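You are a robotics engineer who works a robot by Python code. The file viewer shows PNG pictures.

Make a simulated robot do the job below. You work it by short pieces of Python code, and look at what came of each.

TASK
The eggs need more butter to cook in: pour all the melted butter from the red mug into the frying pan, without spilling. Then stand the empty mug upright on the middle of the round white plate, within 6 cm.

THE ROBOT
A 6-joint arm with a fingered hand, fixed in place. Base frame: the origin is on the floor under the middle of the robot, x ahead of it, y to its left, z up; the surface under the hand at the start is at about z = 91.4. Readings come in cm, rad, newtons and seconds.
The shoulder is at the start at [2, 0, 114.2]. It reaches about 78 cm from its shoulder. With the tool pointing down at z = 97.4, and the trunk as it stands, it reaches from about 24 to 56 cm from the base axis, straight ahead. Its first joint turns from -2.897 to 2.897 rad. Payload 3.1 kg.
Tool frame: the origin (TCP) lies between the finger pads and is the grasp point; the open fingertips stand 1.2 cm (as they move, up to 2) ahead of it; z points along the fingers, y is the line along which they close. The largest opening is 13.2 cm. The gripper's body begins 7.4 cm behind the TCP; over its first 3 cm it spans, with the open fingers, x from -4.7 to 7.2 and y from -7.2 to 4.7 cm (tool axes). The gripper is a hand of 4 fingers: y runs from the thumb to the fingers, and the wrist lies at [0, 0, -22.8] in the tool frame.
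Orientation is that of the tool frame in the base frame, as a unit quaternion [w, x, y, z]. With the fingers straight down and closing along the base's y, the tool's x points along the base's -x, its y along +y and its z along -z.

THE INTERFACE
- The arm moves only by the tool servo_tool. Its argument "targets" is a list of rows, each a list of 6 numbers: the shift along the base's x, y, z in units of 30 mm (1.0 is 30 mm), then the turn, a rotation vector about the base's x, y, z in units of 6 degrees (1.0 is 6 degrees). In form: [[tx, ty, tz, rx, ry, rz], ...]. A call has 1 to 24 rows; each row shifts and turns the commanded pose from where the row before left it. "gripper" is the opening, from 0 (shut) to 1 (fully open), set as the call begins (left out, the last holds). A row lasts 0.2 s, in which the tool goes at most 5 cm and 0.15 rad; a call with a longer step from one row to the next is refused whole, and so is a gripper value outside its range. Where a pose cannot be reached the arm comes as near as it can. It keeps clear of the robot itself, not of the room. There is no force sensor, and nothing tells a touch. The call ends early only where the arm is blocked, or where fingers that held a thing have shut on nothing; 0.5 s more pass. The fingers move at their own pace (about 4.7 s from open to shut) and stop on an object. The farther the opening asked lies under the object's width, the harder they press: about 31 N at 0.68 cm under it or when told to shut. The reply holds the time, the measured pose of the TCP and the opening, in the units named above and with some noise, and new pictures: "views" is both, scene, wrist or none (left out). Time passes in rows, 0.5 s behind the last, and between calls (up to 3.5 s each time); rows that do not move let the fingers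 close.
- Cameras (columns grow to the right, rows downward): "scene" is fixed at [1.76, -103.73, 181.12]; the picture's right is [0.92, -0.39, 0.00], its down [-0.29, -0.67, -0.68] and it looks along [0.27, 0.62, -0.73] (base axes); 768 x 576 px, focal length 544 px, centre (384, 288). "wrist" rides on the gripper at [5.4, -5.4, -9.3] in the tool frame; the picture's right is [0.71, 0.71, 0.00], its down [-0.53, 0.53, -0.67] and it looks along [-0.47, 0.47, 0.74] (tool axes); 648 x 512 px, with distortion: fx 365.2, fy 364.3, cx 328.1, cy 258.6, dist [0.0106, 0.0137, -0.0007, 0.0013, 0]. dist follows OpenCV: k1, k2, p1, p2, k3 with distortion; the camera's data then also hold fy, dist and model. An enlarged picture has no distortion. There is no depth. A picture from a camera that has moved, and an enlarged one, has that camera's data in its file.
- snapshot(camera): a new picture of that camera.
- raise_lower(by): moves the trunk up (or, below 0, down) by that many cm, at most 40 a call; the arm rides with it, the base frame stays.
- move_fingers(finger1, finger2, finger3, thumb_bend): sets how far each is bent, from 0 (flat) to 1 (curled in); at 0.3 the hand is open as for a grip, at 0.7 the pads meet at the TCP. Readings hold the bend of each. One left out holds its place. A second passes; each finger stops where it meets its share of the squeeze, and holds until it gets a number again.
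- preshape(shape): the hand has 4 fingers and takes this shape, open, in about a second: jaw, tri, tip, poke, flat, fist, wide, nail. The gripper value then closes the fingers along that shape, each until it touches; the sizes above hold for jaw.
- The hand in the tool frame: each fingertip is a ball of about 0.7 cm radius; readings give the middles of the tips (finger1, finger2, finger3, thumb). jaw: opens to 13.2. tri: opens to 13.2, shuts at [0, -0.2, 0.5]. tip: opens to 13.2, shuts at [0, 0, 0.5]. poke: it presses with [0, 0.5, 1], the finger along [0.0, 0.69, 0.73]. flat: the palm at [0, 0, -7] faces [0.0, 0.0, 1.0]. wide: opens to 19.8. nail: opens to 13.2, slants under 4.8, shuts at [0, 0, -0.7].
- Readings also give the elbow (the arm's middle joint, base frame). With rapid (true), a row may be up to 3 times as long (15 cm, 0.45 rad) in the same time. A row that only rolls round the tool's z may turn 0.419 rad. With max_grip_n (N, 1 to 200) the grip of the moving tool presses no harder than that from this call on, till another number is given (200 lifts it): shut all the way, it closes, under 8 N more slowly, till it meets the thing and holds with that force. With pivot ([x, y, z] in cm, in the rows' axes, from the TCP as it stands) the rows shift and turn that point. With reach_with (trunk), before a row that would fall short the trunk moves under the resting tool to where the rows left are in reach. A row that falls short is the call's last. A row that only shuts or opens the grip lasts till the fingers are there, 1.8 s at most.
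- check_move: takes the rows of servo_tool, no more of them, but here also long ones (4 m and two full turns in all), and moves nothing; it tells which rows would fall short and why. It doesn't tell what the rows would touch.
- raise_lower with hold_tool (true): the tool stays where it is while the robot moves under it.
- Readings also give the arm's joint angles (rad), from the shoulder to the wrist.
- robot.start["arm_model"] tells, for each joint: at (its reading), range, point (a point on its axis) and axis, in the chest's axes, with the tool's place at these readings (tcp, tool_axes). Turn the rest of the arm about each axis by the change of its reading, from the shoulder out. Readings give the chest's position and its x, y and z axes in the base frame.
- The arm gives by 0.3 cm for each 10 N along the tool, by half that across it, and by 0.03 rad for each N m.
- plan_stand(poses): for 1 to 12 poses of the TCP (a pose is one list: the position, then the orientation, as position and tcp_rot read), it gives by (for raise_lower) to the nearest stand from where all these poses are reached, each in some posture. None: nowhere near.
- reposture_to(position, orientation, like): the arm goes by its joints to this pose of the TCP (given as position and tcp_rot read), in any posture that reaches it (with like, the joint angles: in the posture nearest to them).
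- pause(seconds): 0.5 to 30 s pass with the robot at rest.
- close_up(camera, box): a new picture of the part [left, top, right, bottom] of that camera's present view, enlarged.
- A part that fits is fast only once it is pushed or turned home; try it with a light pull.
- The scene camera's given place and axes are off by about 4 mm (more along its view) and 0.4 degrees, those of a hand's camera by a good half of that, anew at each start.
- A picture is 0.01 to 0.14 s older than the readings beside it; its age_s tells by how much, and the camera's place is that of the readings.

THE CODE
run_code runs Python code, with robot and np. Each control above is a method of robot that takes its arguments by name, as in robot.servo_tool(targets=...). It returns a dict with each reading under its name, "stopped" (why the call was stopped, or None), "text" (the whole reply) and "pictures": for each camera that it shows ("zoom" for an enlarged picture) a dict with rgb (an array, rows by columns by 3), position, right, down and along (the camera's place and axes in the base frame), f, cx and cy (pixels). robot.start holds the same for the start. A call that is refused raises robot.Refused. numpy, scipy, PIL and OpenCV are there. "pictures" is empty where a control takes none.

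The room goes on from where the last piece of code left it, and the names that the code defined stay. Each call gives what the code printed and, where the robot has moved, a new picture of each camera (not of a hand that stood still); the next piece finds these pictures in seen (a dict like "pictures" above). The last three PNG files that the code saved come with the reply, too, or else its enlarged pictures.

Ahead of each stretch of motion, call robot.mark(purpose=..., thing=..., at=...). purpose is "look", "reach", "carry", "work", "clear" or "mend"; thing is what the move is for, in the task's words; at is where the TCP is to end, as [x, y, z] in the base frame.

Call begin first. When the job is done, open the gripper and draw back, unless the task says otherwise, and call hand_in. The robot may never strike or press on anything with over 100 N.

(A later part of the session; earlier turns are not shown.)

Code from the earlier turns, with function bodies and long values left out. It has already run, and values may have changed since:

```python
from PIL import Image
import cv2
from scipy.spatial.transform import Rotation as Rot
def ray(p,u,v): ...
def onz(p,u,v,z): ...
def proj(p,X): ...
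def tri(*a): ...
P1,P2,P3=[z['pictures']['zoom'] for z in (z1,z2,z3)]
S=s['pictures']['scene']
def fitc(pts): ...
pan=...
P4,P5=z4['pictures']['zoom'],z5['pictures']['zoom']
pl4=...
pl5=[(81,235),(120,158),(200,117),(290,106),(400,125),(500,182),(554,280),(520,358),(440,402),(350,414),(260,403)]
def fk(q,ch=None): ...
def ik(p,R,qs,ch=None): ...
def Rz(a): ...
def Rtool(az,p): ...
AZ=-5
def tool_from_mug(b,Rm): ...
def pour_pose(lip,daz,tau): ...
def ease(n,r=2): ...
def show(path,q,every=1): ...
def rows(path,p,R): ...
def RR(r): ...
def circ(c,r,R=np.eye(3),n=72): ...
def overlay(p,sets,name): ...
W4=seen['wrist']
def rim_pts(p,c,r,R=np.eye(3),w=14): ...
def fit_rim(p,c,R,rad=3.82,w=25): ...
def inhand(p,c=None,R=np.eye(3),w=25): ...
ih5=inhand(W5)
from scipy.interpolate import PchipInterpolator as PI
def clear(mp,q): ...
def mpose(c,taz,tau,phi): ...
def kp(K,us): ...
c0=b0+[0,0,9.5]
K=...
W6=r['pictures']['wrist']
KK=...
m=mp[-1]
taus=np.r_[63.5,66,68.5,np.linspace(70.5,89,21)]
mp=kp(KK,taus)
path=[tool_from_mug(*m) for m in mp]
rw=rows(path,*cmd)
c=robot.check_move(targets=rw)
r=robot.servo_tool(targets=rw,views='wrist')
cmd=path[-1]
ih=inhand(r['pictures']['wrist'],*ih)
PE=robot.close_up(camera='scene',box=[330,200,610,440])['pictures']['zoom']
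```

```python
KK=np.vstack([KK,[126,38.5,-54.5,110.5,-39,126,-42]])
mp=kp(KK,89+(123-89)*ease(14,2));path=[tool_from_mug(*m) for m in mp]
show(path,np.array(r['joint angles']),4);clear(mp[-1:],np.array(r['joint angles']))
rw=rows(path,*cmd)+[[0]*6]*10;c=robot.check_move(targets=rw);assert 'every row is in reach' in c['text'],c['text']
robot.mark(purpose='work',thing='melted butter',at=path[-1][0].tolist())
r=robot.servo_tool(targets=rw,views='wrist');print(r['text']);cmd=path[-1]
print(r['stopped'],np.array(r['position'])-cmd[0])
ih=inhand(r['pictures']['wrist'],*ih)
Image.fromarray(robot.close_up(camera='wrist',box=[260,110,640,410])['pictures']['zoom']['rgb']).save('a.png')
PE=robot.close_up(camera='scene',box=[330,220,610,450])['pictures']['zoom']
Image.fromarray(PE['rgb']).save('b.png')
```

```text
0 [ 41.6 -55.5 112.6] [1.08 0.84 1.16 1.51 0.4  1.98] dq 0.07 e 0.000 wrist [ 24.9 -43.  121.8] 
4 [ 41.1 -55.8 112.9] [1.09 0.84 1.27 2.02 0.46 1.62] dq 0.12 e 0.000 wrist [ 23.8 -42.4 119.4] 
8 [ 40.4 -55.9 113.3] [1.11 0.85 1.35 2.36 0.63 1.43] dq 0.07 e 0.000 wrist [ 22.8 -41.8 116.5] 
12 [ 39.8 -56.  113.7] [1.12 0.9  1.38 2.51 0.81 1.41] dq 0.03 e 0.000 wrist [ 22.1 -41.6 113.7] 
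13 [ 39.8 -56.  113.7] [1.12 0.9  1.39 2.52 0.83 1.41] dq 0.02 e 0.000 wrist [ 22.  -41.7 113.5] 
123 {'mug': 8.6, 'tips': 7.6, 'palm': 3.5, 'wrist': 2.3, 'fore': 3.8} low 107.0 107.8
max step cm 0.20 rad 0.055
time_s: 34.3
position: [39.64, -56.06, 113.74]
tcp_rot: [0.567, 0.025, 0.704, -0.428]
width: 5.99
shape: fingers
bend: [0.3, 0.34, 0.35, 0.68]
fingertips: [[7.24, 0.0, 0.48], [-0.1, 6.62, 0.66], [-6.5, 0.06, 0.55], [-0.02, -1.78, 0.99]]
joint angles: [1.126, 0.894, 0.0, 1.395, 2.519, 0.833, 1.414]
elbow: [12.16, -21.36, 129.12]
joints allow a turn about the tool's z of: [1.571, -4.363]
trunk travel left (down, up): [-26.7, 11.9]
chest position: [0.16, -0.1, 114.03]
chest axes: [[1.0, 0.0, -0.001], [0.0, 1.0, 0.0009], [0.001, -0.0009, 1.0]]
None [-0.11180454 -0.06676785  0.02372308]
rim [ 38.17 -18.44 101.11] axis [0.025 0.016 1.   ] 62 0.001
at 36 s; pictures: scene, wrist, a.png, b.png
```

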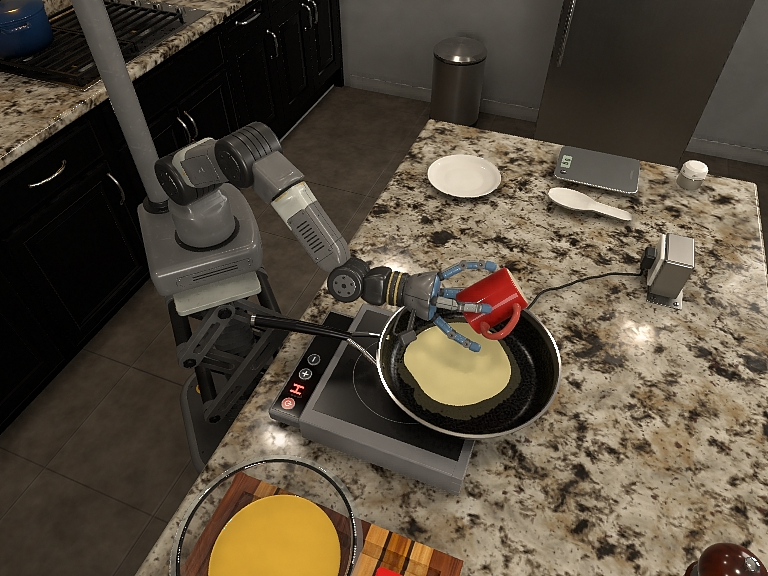

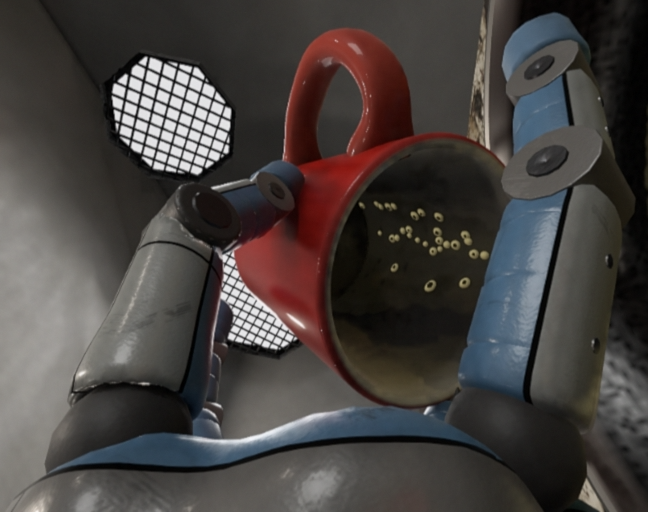

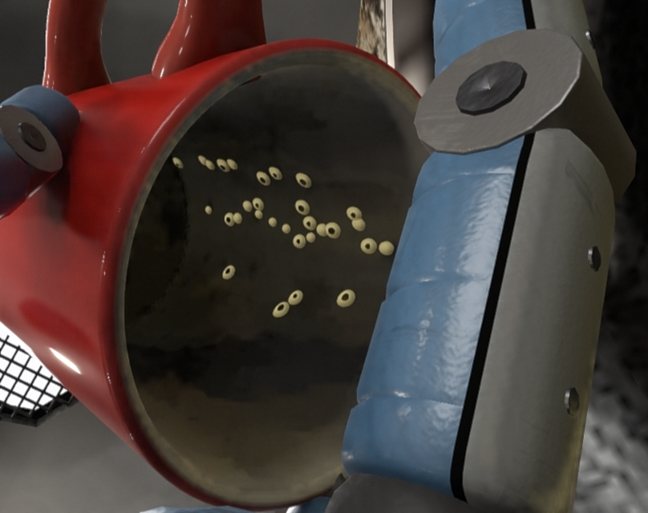

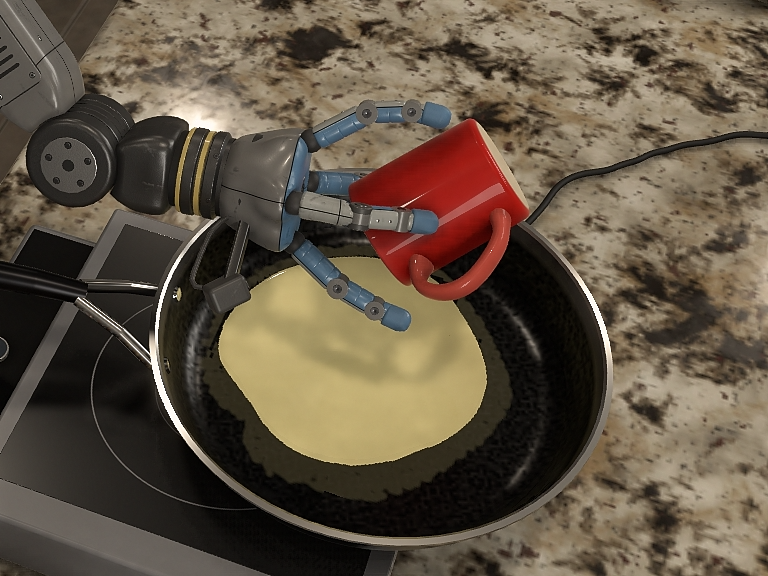

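```python
r=robot.pause(seconds=3)
Image.fromarray(robot.close_up(camera='wrist',box=[260,110,640,410])['pictures']['zoom']['rgb']).save('a.png')
Image.fromarray(robot.close_up(camera='scene',box=[230,260,590,510])['pictures']['zoom']['rgb']).save('b.png')
print(r['time_s'])
```

```text
39.0
at 39 s; pictures: scene, wrist, a.png, b.png
```

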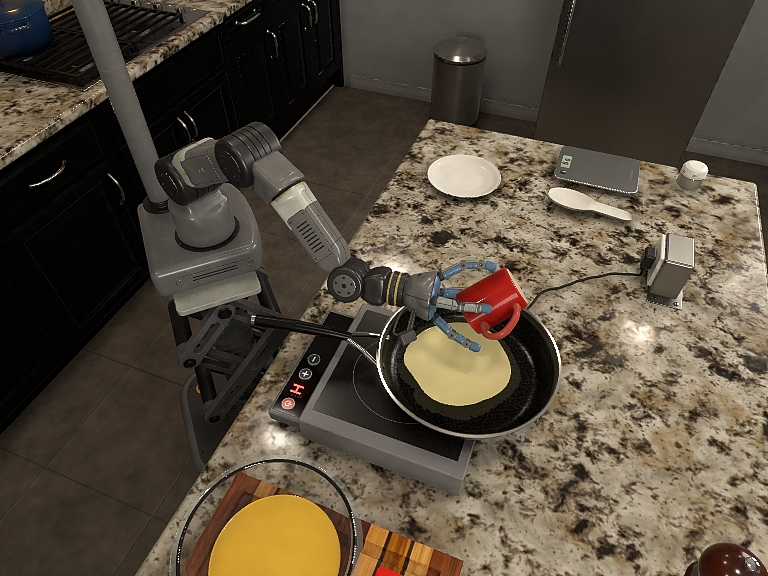

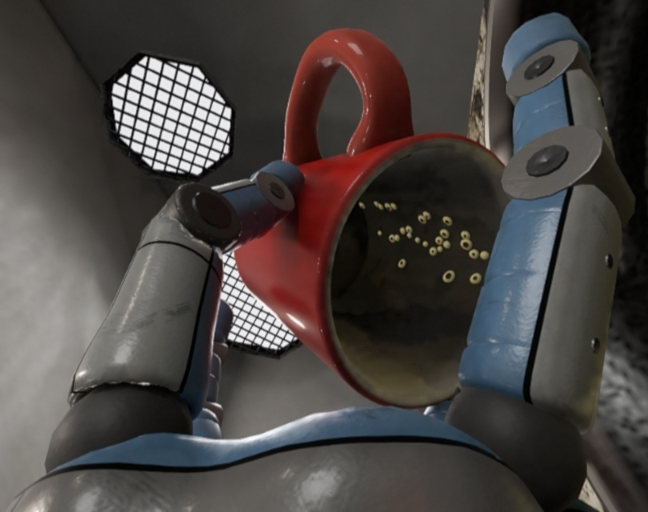

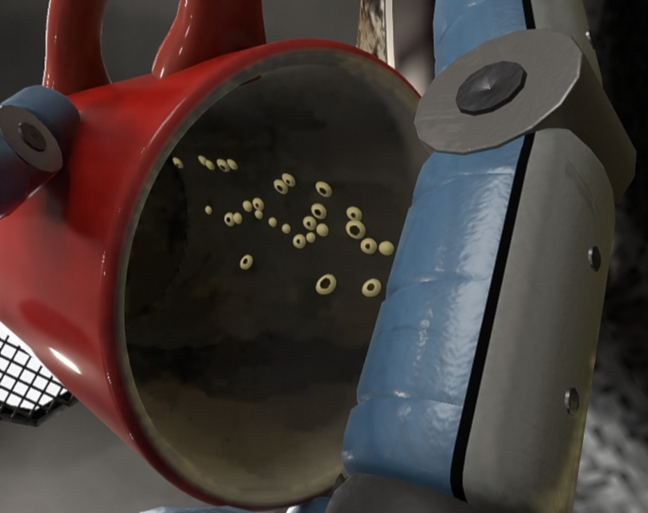

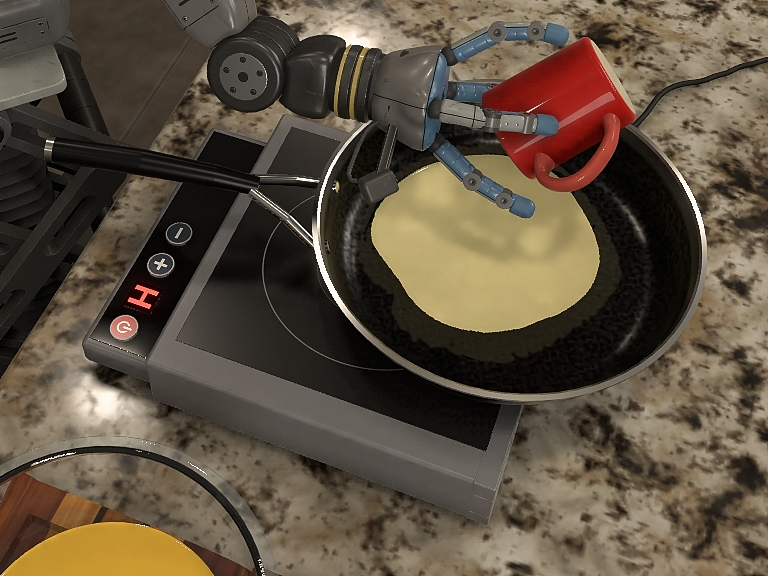

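```python
mpA=kp(KK,123+(40-123)*ease(18,2));pathA=[tool_from_mug(*m) for m in mpA]
cA=mpA[-1][0]+9.5*mpA[-1][1][:,2];kA=PI(KK[:,0],KK[:,1:])(40)
K3=np.array([[0,*kA],[.25,41,-42,118.5,-25,14,-88],[.5,49,-28,116.5,-12,1,-90],[.75,60,-12,111.5,0,0,-90],[1,70.4,0.95,104.7,8,0,-90]])
mpB=kp(K3,ease(22,3));pathB=[tool_from_mug(*m) for m in mpB]
q=show(pathA,np.array(r['joint angles']),4);show(pathB,q,3);clear(mpB[:14:2],q)
rwA=rows(pathA,*cmd);rwB=rows(pathB,*pathA[-1])
print(robot.check_move(targets=rows(pathA[1::2]+pathB[1::2],*cmd))['text'])
```

```text
0 [ 39.9 -56.  113.6] [1.12 0.89 1.38 2.51 0.8  1.4 ] dq 0.03 e 0.000 wrist [ 22.1 -41.6 113.9] 
4 [ 40.9 -55.8 113. ] [1.1  0.84 1.28 2.09 0.49 1.57] dq 0.16 e 0.000 wrist [ 23.6 -42.3 118.9] 
8 [ 41.8 -55.  112.8] [1.07 0.85 1.06 1.09 0.43 2.27] dq 0.25 e 0.000 wrist [ 25.8 -43.4 124. ] 
12 [ 41.9 -52.9 114.2] [1.04 0.8  1.03 0.74 0.54 2.12] dq 0.17 e 0.000 wrist [ 26.6 -42.4 127.5] 
16 [ 41.3 -49.5 115.3] [1.02 0.68 1.17 0.69 0.56 1.67] dq 0.07 e 0.000 wrist [ 26.3 -39.9 129.5] 
17 [ 41.2 -48.9 115.4] [1.02 0.66 1.19 0.69 0.57 1.63] dq 0.04 e 0.000 wrist [ 26.3 -39.5 129.8] 
0 [ 41.2 -48.5 115.5] [1.01 0.65 1.19 0.66 0.58 1.62] dq 0.02 e 0.000 wrist [ 26.4 -39.2 130.1] 
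3 [ 41.4 -44.3 116.1] [0.96 0.56 1.27 0.54 0.65 1.42] dq 0.10 e 0.000 wrist [ 27.3 -36.5 132.2] 
6 [ 43.  -37.6 115.8] [0.86 0.44 1.44 0.51 0.65 1.1 ] dq 0.10 e 0.000 wrist [ 29.  -31.5 132.8] 
9 [ 47.1 -28.8 114.1] [0.68 0.38 1.58 0.52 0.57 0.85] dq 0.07 e 0.000 wrist [ 32.7 -25.  131.3] 
12 [ 53.1 -19.  111.7] [0.44 0.43 1.6  0.48 0.47 0.89] dq 0.09 e 0.000 wrist [ 38.2 -17.2 128.9] 
15 [ 59.9  -9.1 108.1] [0.21 0.61 1.44 0.37 0.41 1.07] dq 0.07 e 0.000 wrist [ 45.   -9.2 125.3] 
18 [ 66.4  -0.7 104. ] [0.04 0.89 1.09 0.22 0.46 1.26] dq 0.14 e 0.000 wrist [ 51.5  -2.2 121.2] 
21 [ 69.5   3.  101.6] [-0.02  1.1   0.79  0.15  0.55  1.35] dq 0.06 e 0.000 wrist [ 54.7   1.  118.8] 
38 {'mug': 4.1, 'tips': 6.7, 'palm': 11.8, 'wrist': 17.9, 'fore': 19.4} low 106.6 110.9
30 {'mug': 3.9, 'tips': 6.9, 'palm': 12.4, 'wrist': 19.7, 'fore': 21.2} low 107.2 112.0
19 {'mug': 3.8, 'tips': 7.9, 'palm': 13.3, 'wrist': 22.2, 'fore': 23.7} low 108.1 111.8
11 {'mug': 4.0, 'tips': 8.6, 'palm': 14.3, 'wrist': 24.4, 'fore': 25.9} low 108.3 111.2
4 {'mug': 7.1, 'tips': 9.8, 'palm': 16.0, 'wrist': 25.6, 'fore': 27.1} low 107.9 110.1
1 {'mug': 13.1, 'tips': 14.0, 'palm': 19.3, 'wrist': 27.0, 'fore': 28.5} low 106.9 108.8
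0 {'mug': 20.7, 'tips': 20.6, 'palm': 24.1, 'wrist': 29.1, 'fore': 30.6} low 105.3 107.0
max step cm 1.13 rad 0.155
max step cm 4.33 rad 0.157
max step cm 8.53 rad 0.304
every row is in reach
fingertips at the last pose, as now bent (base frame): [[75.1, 3.8, 105.9], [70.7, -3.5, 101.0], [64.8, 2.3, 96.9], [69.8, 4.8, 100.8]]
at 39 s; pictures: scene, wrist
```

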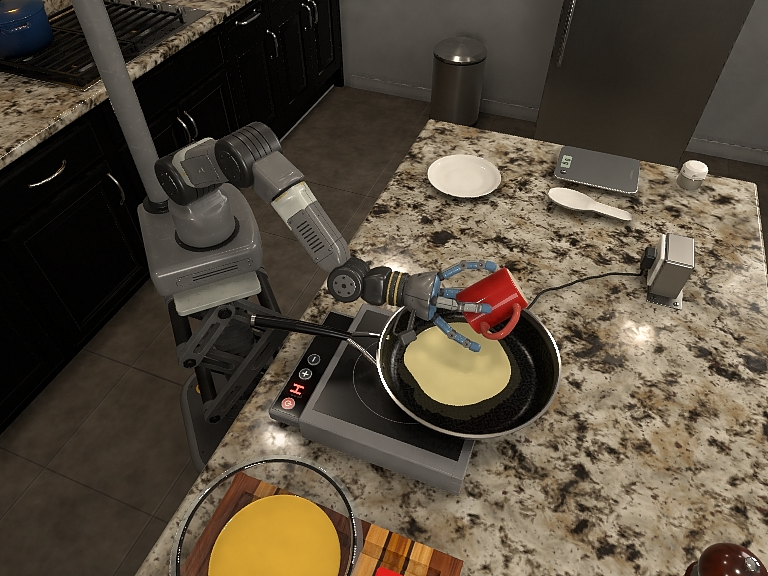

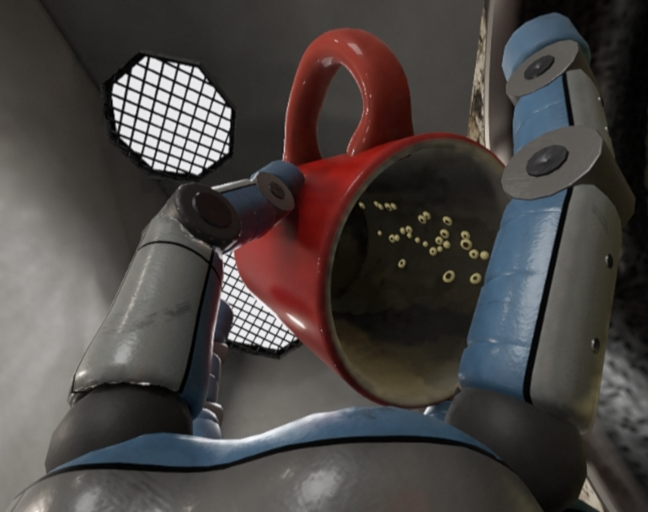

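```python
mpA=kp(KK,123+(40-123)*ease(20,2));pathA=[tool_from_mug(*m) for m in mpA]
mpB=kp(K3,ease(24,3));pathB=[tool_from_mug(*m) for m in mpB]
rwA=rows(pathA,*cmd);rwB=rows(pathB,*pathA[-1])
robot.mark(purpose='work',thing='red mug',at=pathA[-1][0].tolist())
r=robot.servo_tool(targets=rwA);cmd=pathA[-1];print(r['stopped'],np.array(r['position'])-cmd[0],r['fingertips'])
assert r['stopped'] is None and np.linalg.norm(np.array(r['position'])-cmd[0])<.8 and r['fingertips'][1][1]>5.5
robot.mark(purpose='carry',thing='red mug',at=(pathB[-1][0]-[0,0,3.2]).tolist())
r=robot.servo_tool(targets=rwB,views='wrist');cmd=pathB[-1];print(r['text']);print(r['stopped'],np.array(r['position'])-cmd[0],Rot.from_matrix(RR(r)@cmd[1].T).as_rotvec())
W7=r['pictures']['wrist'];ih=inhand(W7,*ih)
overlay(W7,[(circ([70.4,.85,93.5],9.9,n=150),(0,255,0))],'a.png')
PF=robot.close_up(camera='scene',box=[400,110,530,210])['pictures']['zoom']
m=mpB[-1];overlay(PF,[(circ(m[0]+9.5*m[1][:,2],3.95,m[1]),(0,255,0)),(circ(m[0],3.8,m[1]),(0,255,255))],'b.png')
```

```text
max step cm 1.07 rad 0.137
max step cm 3.90 rad 0.143
None [-0.13796938  0.05454497  0.03287215] [[7.24, 0.0, 0.48], [-0.1, 6.62, 0.66], [-6.5, 0.06, 0.55], [-0.02, -1.78, 0.99]]
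time_s: 48.6
position: [69.27, 3.21, 101.5]
tcp_rot: [-0.027, 0.934, 0.066, 0.35]
width: 5.99
shape: fingers
bend: [0.3, 0.34, 0.35, 0.68]
fingertips: [[7.24, 0.0, 0.48], [-0.1, 6.62, 0.66], [-6.5, 0.06, 0.55], [-0.02, -1.78, 0.99]]
joint angles: [-0.017, 1.061, 0.0, 0.848, 0.164, 0.524, 1.339]
elbow: [27.42, 0.73, 124.77]
joints allow a turn about the tool's z of: [1.571, -4.363]
trunk travel left (down, up): [-26.7, 11.9]
chest position: [0.15, 0.13, 114.08]
chest axes: [[1.0, 0.0, -0.0021], [0.0, 1.0, -0.0007], [0.0021, 0.0007, 1.0]]
None [-0.22965834  0.16491411 -0.1       ] [ 0.00444592 -0.00117592  0.00305115]
rim [ 38.24 -18.41 101.1 ] axis [0.051 0.006 0.999] 66 0.001
at 49 s; pictures: scene, wrist, a.png, b.png
```

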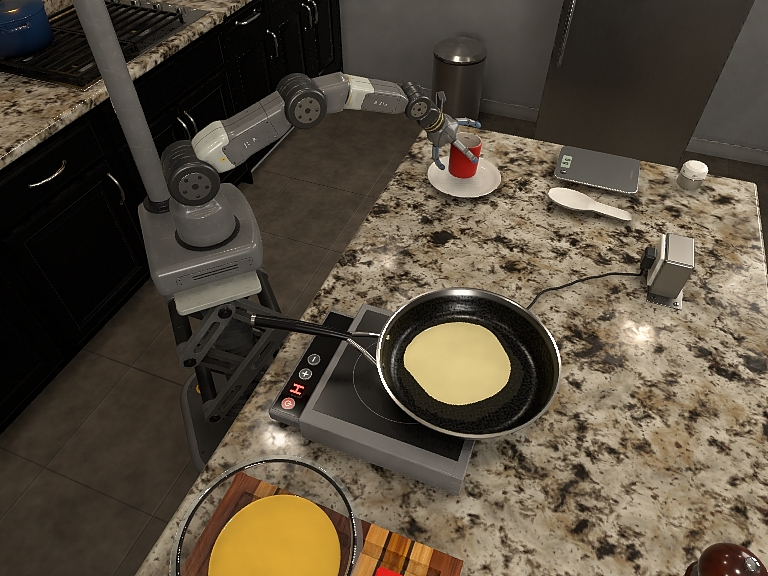

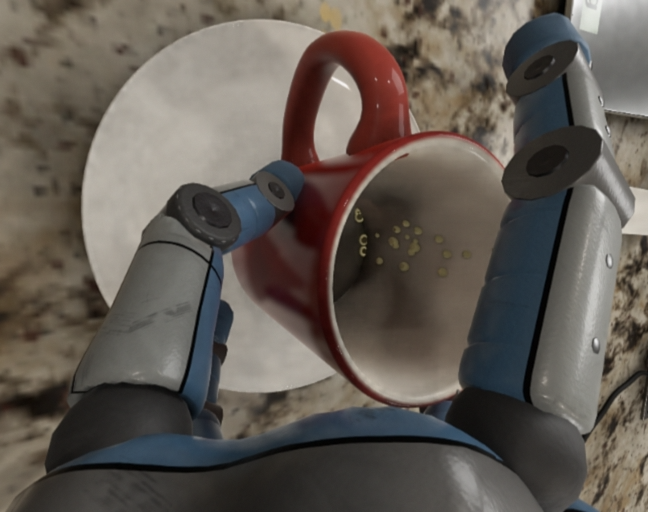

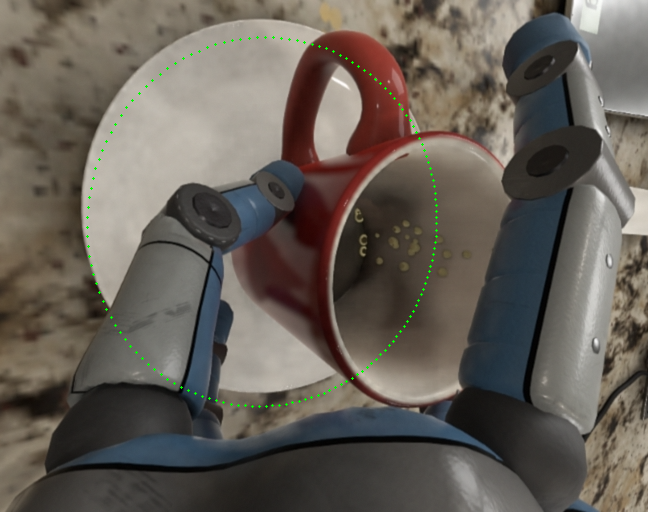

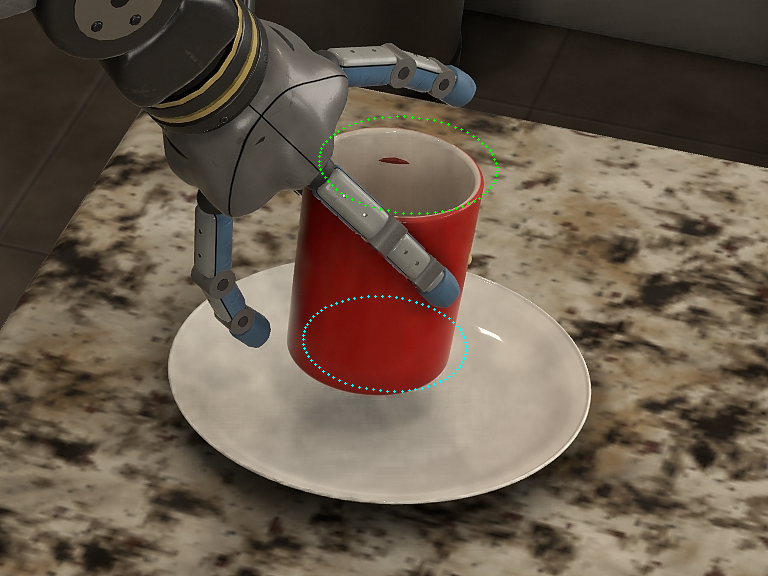

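```python
pl7=[(81,205),(91,148),(120,92),(170,44),(215,25),(262,19),(310,26),(90,265),(108,306),(232,391),(275,393),(325,379),(417,122)]
for z in (92.5,93,93.5,94): print(z,fitc([onz(W7,*q,z) for q in pl7]),fitc([onz(P5,*q,z) for q in pl5]),fitc([onz(P4,*q,z) for q in pl4]))
# mug in the same wrist picture
Rw=lambda p:np.stack([p['right'],p['down'],p['along']],1)
T=Rw(W7)@Rw(W4).T;cm=W7['position']+T@(ih[0]-W4['position']);ax=T@ih[1][:,2];print('mug rim',cm,'axis',ax,'base',cm-9.55*ax)
g=cv2.GaussianBlur(P4['rgb'].astype(float).mean(2),(0,0),2);g=np.clip((g-175)*7,0,255).astype(np.uint8)
pp=dict(P4);pp['rgb']=np.dstack([g]*3)
overlay(pp,[(circ([70.28,.85,92.0],5.5,n=40),(255,0,0))],'a.png')
```

```text
92.5 (array([71.1 ,  1.12, 10.41]), np.float64(0.05)) (array([71.69,  1.48, 10.14]), np.float64(0.05)) (array([71.06,  2.05, 10.01]), np.float64(0.07))
93 (array([70.98,  1.31, 10.14]), np.float64(0.05)) (array([71.15,  1.19, 10.03]), np.float64(0.05)) (array([70.67,  1.45,  9.96]), np.float64(0.07))
93.5 (array([70.86,  1.49,  9.88]), np.float64(0.05)) (array([70.61,  0.89,  9.92]), np.float64(0.05)) (array([70.28,  0.85,  9.9 ]), np.float64(0.07))
94 (array([70.74,  1.67,  9.61]), np.float64(0.05)) (array([70.07,  0.6 ,  9.82]), np.float64(0.05)) (array([69.89,  0.26,  9.84]), np.float64(0.07))
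mug rim [ 70.19550531   1.10733441 104.53775126] axis [0.04418234 0.01367955 0.99898572] base [69.77356394  0.97669472 94.99743763]
at 49 s; pictures: a.png
```

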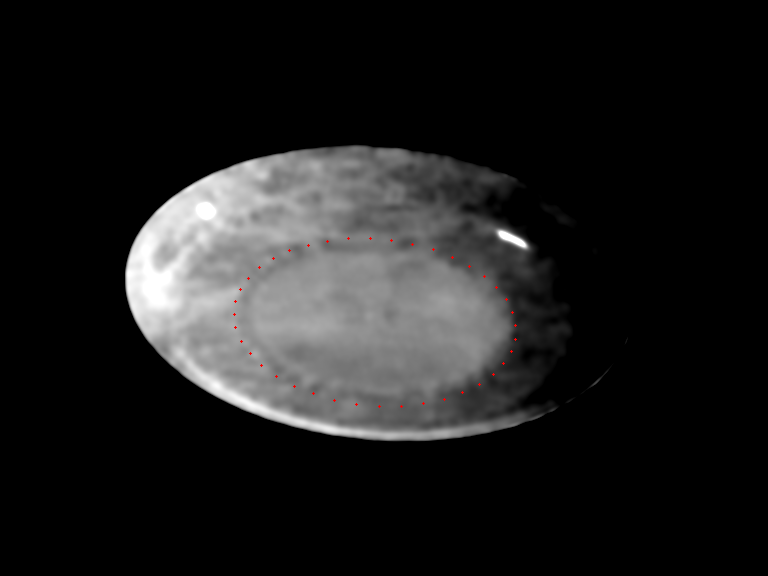

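```python
base=cmd[0]+(np.array([69.85,0.95,95.2])-np.array(r['position']))
path=[]
for u,v in zip([.12,.35,.6,.78,.89,.96,1],[.2,.55,.85,1,1,1,1]):
    dR=Rot.from_rotvec([0,-.02*v,0]).as_matrix()
    path.append((base+dR@(cmd[0]-base)+[1.05*v,.35*v,-3.4*u],dR@cmd[1]))
rw=rows(path,*cmd);c=robot.check_move(targets=rw);print(c['text']);assert 'every row is in reach' in c['text']
robot.mark(purpose='carry',thing='red mug',at=path[-1][0].tolist())
r=robot.servo_tool(targets=rw,views='wrist');cmd=path[-1];print(r['text']);print(r['stopped'],np.array(r['position'])-cmd[0],Rot.from_matrix(RR(r)@cmd[1].T).as_rotvec())
W8=r['pictures']['wrist'];ih=inhand(W8,*ih)
PF=robot.close_up(camera='scene',box=[400,115,530,215])['pictures']['zoom'];Image.fromarray(PF['rgb']).save('b.png')
```

```text
max step cm 0.90 rad 0.007
every row is in reach
fingertips at the last pose, as now bent (base frame): [[75.9, 4.1, 102.6], [71.6, -3.2, 97.7], [65.8, 2.7, 93.4], [70.7, 5.2, 97.4]]
time_s: 50.4
position: [70.3, 3.42, 98.37]
tcp_rot: [-0.023, 0.93, 0.064, 0.361]
width: 5.99
shape: fingers
bend: [0.3, 0.34, 0.35, 0.68]
fingertips: [[7.24, 0.0, 0.48], [-0.1, 6.62, 0.66], [-6.5, 0.06, 0.55], [-0.02, -1.78, 0.99]]
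joint angles: [-0.024, 1.159, 0.0, 0.785, 0.168, 0.464, 1.333]
elbow: [28.48, 0.48, 122.35]
joints allow a turn about the tool's z of: [1.571, -4.363]
trunk travel left (down, up): [-26.7, 11.9]
chest position: [0.21, 0.06, 114.06]
chest axes: [[1.0, 0.0, -0.0013], [0.0, 1.0, -0.0008], [0.0013, 0.0008, 1.0]]
None [-0.12378273  0.02491411  0.18285918] [ 3.59260675e-05 -4.95490903e-03 -3.49615886e-03]
rim [ 38.2  -18.43 101.14] axis [0.037 0.004 0.999] 63 0.001
at 50 s; pictures: scene, wrist, b.png
```

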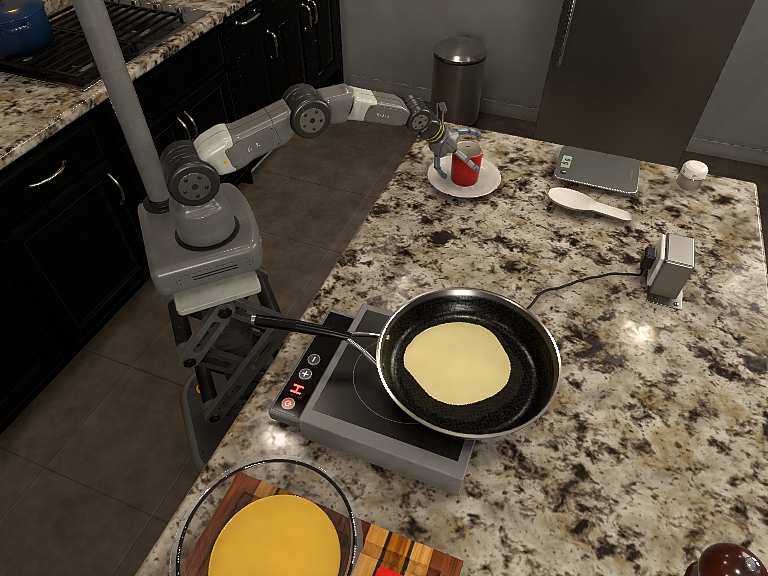

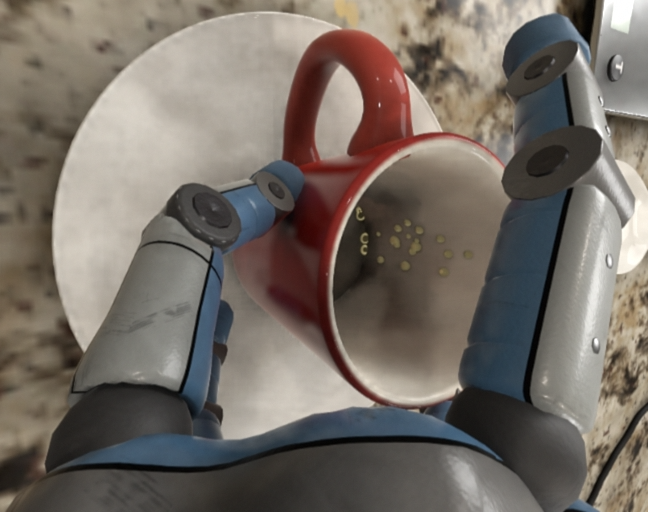

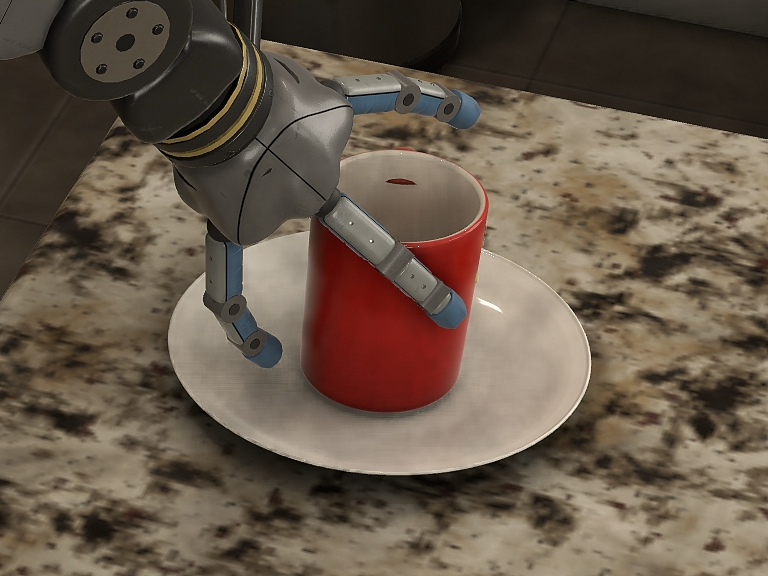

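```python
pend=cmd[0]+Rz(8)@np.array([-9,0.5,13])
robot.mark(purpose='clear',thing='red mug',at=pend.tolist())
r=robot.move_fingers(finger2=0.2,thumb_bend=0.3);print(r['text'])
ih=inhand(robot.snapshot(camera='wrist')['pictures']['wrist'],*ih)
```

```text
time_s: 52.3
position: [70.24, 3.35, 98.3]
tcp_rot: [-0.022, 0.931, 0.065, 0.36]
width: 8.8
shape: fingers
bend: [0.3, 0.2, 0.35, 0.3]
fingertips: [[7.24, 0.0, 0.48], [0.07, 8.3, 0.04], [-6.5, 0.06, 0.55], [0.0, -7.34, 0.51]]
joint angles: [-0.023, 1.161, 0.0, 0.787, 0.166, 0.464, 1.332]
elbow: [28.48, 0.48, 122.35]
trunk travel left (down, up): [-26.7, 11.9]
chest position: [0.25, 0.06, 114.05]
chest axes: [[1.0, 0.0, -0.0017], [0.0, 1.0, -0.0007], [0.0017, 0.0007, 1.0]]
rim [ 38.2  -18.31 101.31] axis [ 0.031 -0.002  1.   ] 63 0.001
at 52 s; pictures: scene, wrist
```

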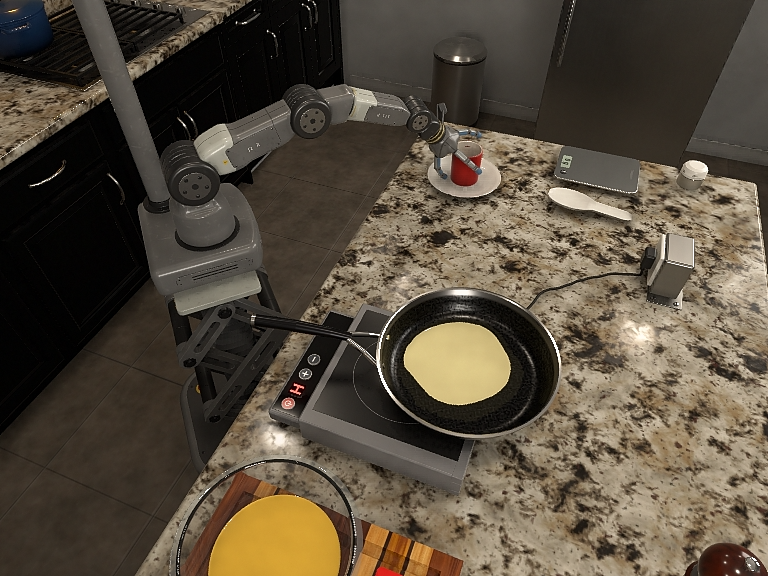

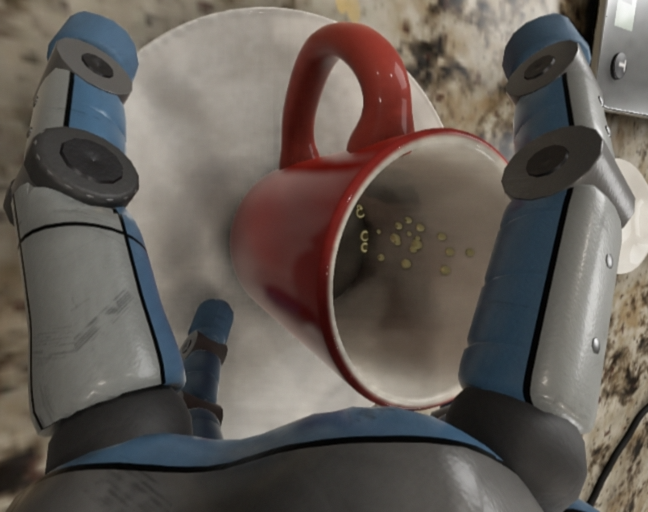

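```python
pend=cmd[0]+Rz(8)@np.array([-10,-1.0,15])
path=[(cmd[0]+(pend-cmd[0])*u,cmd[1]) for u in ease(9,2)]
rw=rows(path,*cmd);c=robot.check_move(targets=rw);assert 'every row is in reach' in c['text'],c['text']
robot.mark(purpose='clear',thing='red mug',at=pend.tolist())
r=robot.servo_tool(targets=rw,views='both');cmd=path[-1];print(r['stopped'],r['position'])
W9=r['pictures']['wrist'];S9=r['pictures']['scene']
cm,Rm_,n,e=fit_rim(W9,np.array([70.9,1.4,101.4]),np.eye(3),w=15);print('mug rim',cm,Rm_[:,2],n,e)
Image.fromarray(robot.close_up(camera='scene',box=[400,115,530,215])['pictures']['zoom']['rgb']).save('a.png')
Image.fromarray(robot.close_up(camera='scene',box=[230,200,620,510])['pictures']['zoom']['rgb']).save('b.png')
Image.fromarray(np.clip(np.abs(S9['rgb'].astype(int)-S['rgb'])*3,0,255).astype(np.uint8)).save('c.png')
```

```text
max step cm 2.58 rad 0.000
None [60.45, 0.78, 113.27]
mug rim [ 70.91552333   1.42973187 101.7602179 ] [0.00242266 0.00948352 0.9999521 ] 73 0.0004798606424549767
at 55 s; pictures: scene, wrist, a.png, b.png, c.png
```

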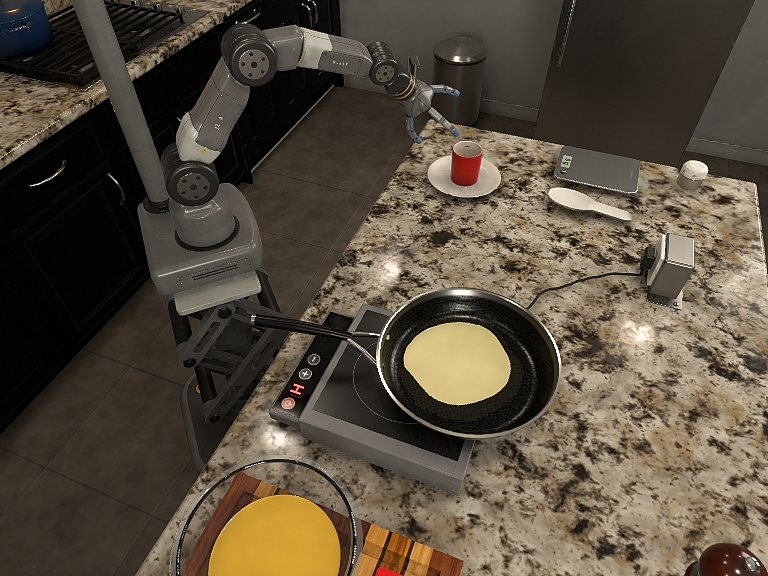

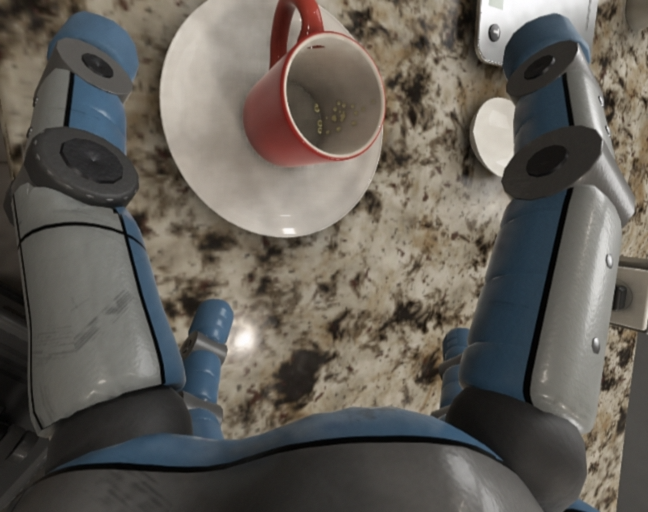

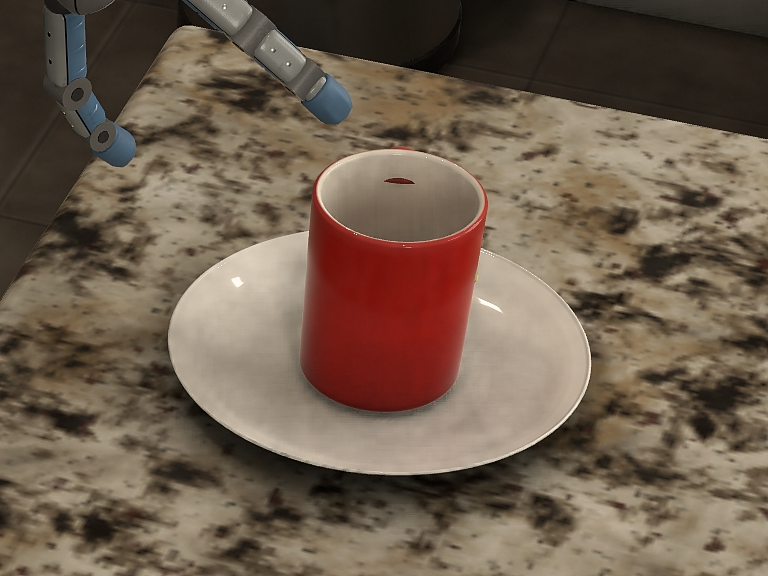

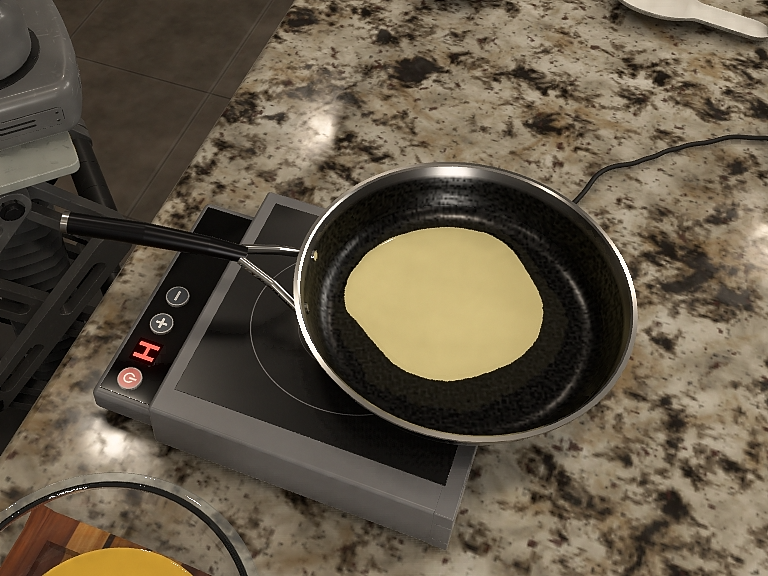

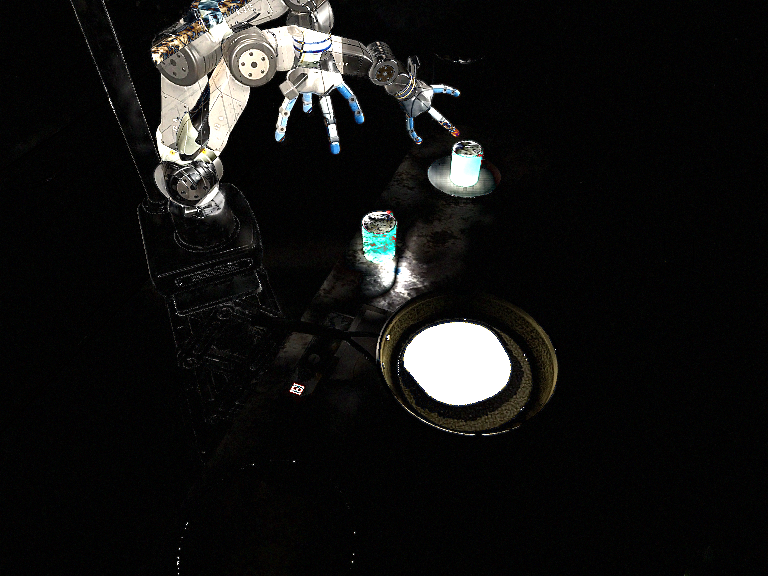

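Request:
hand_in()

```text
Handed in.
```

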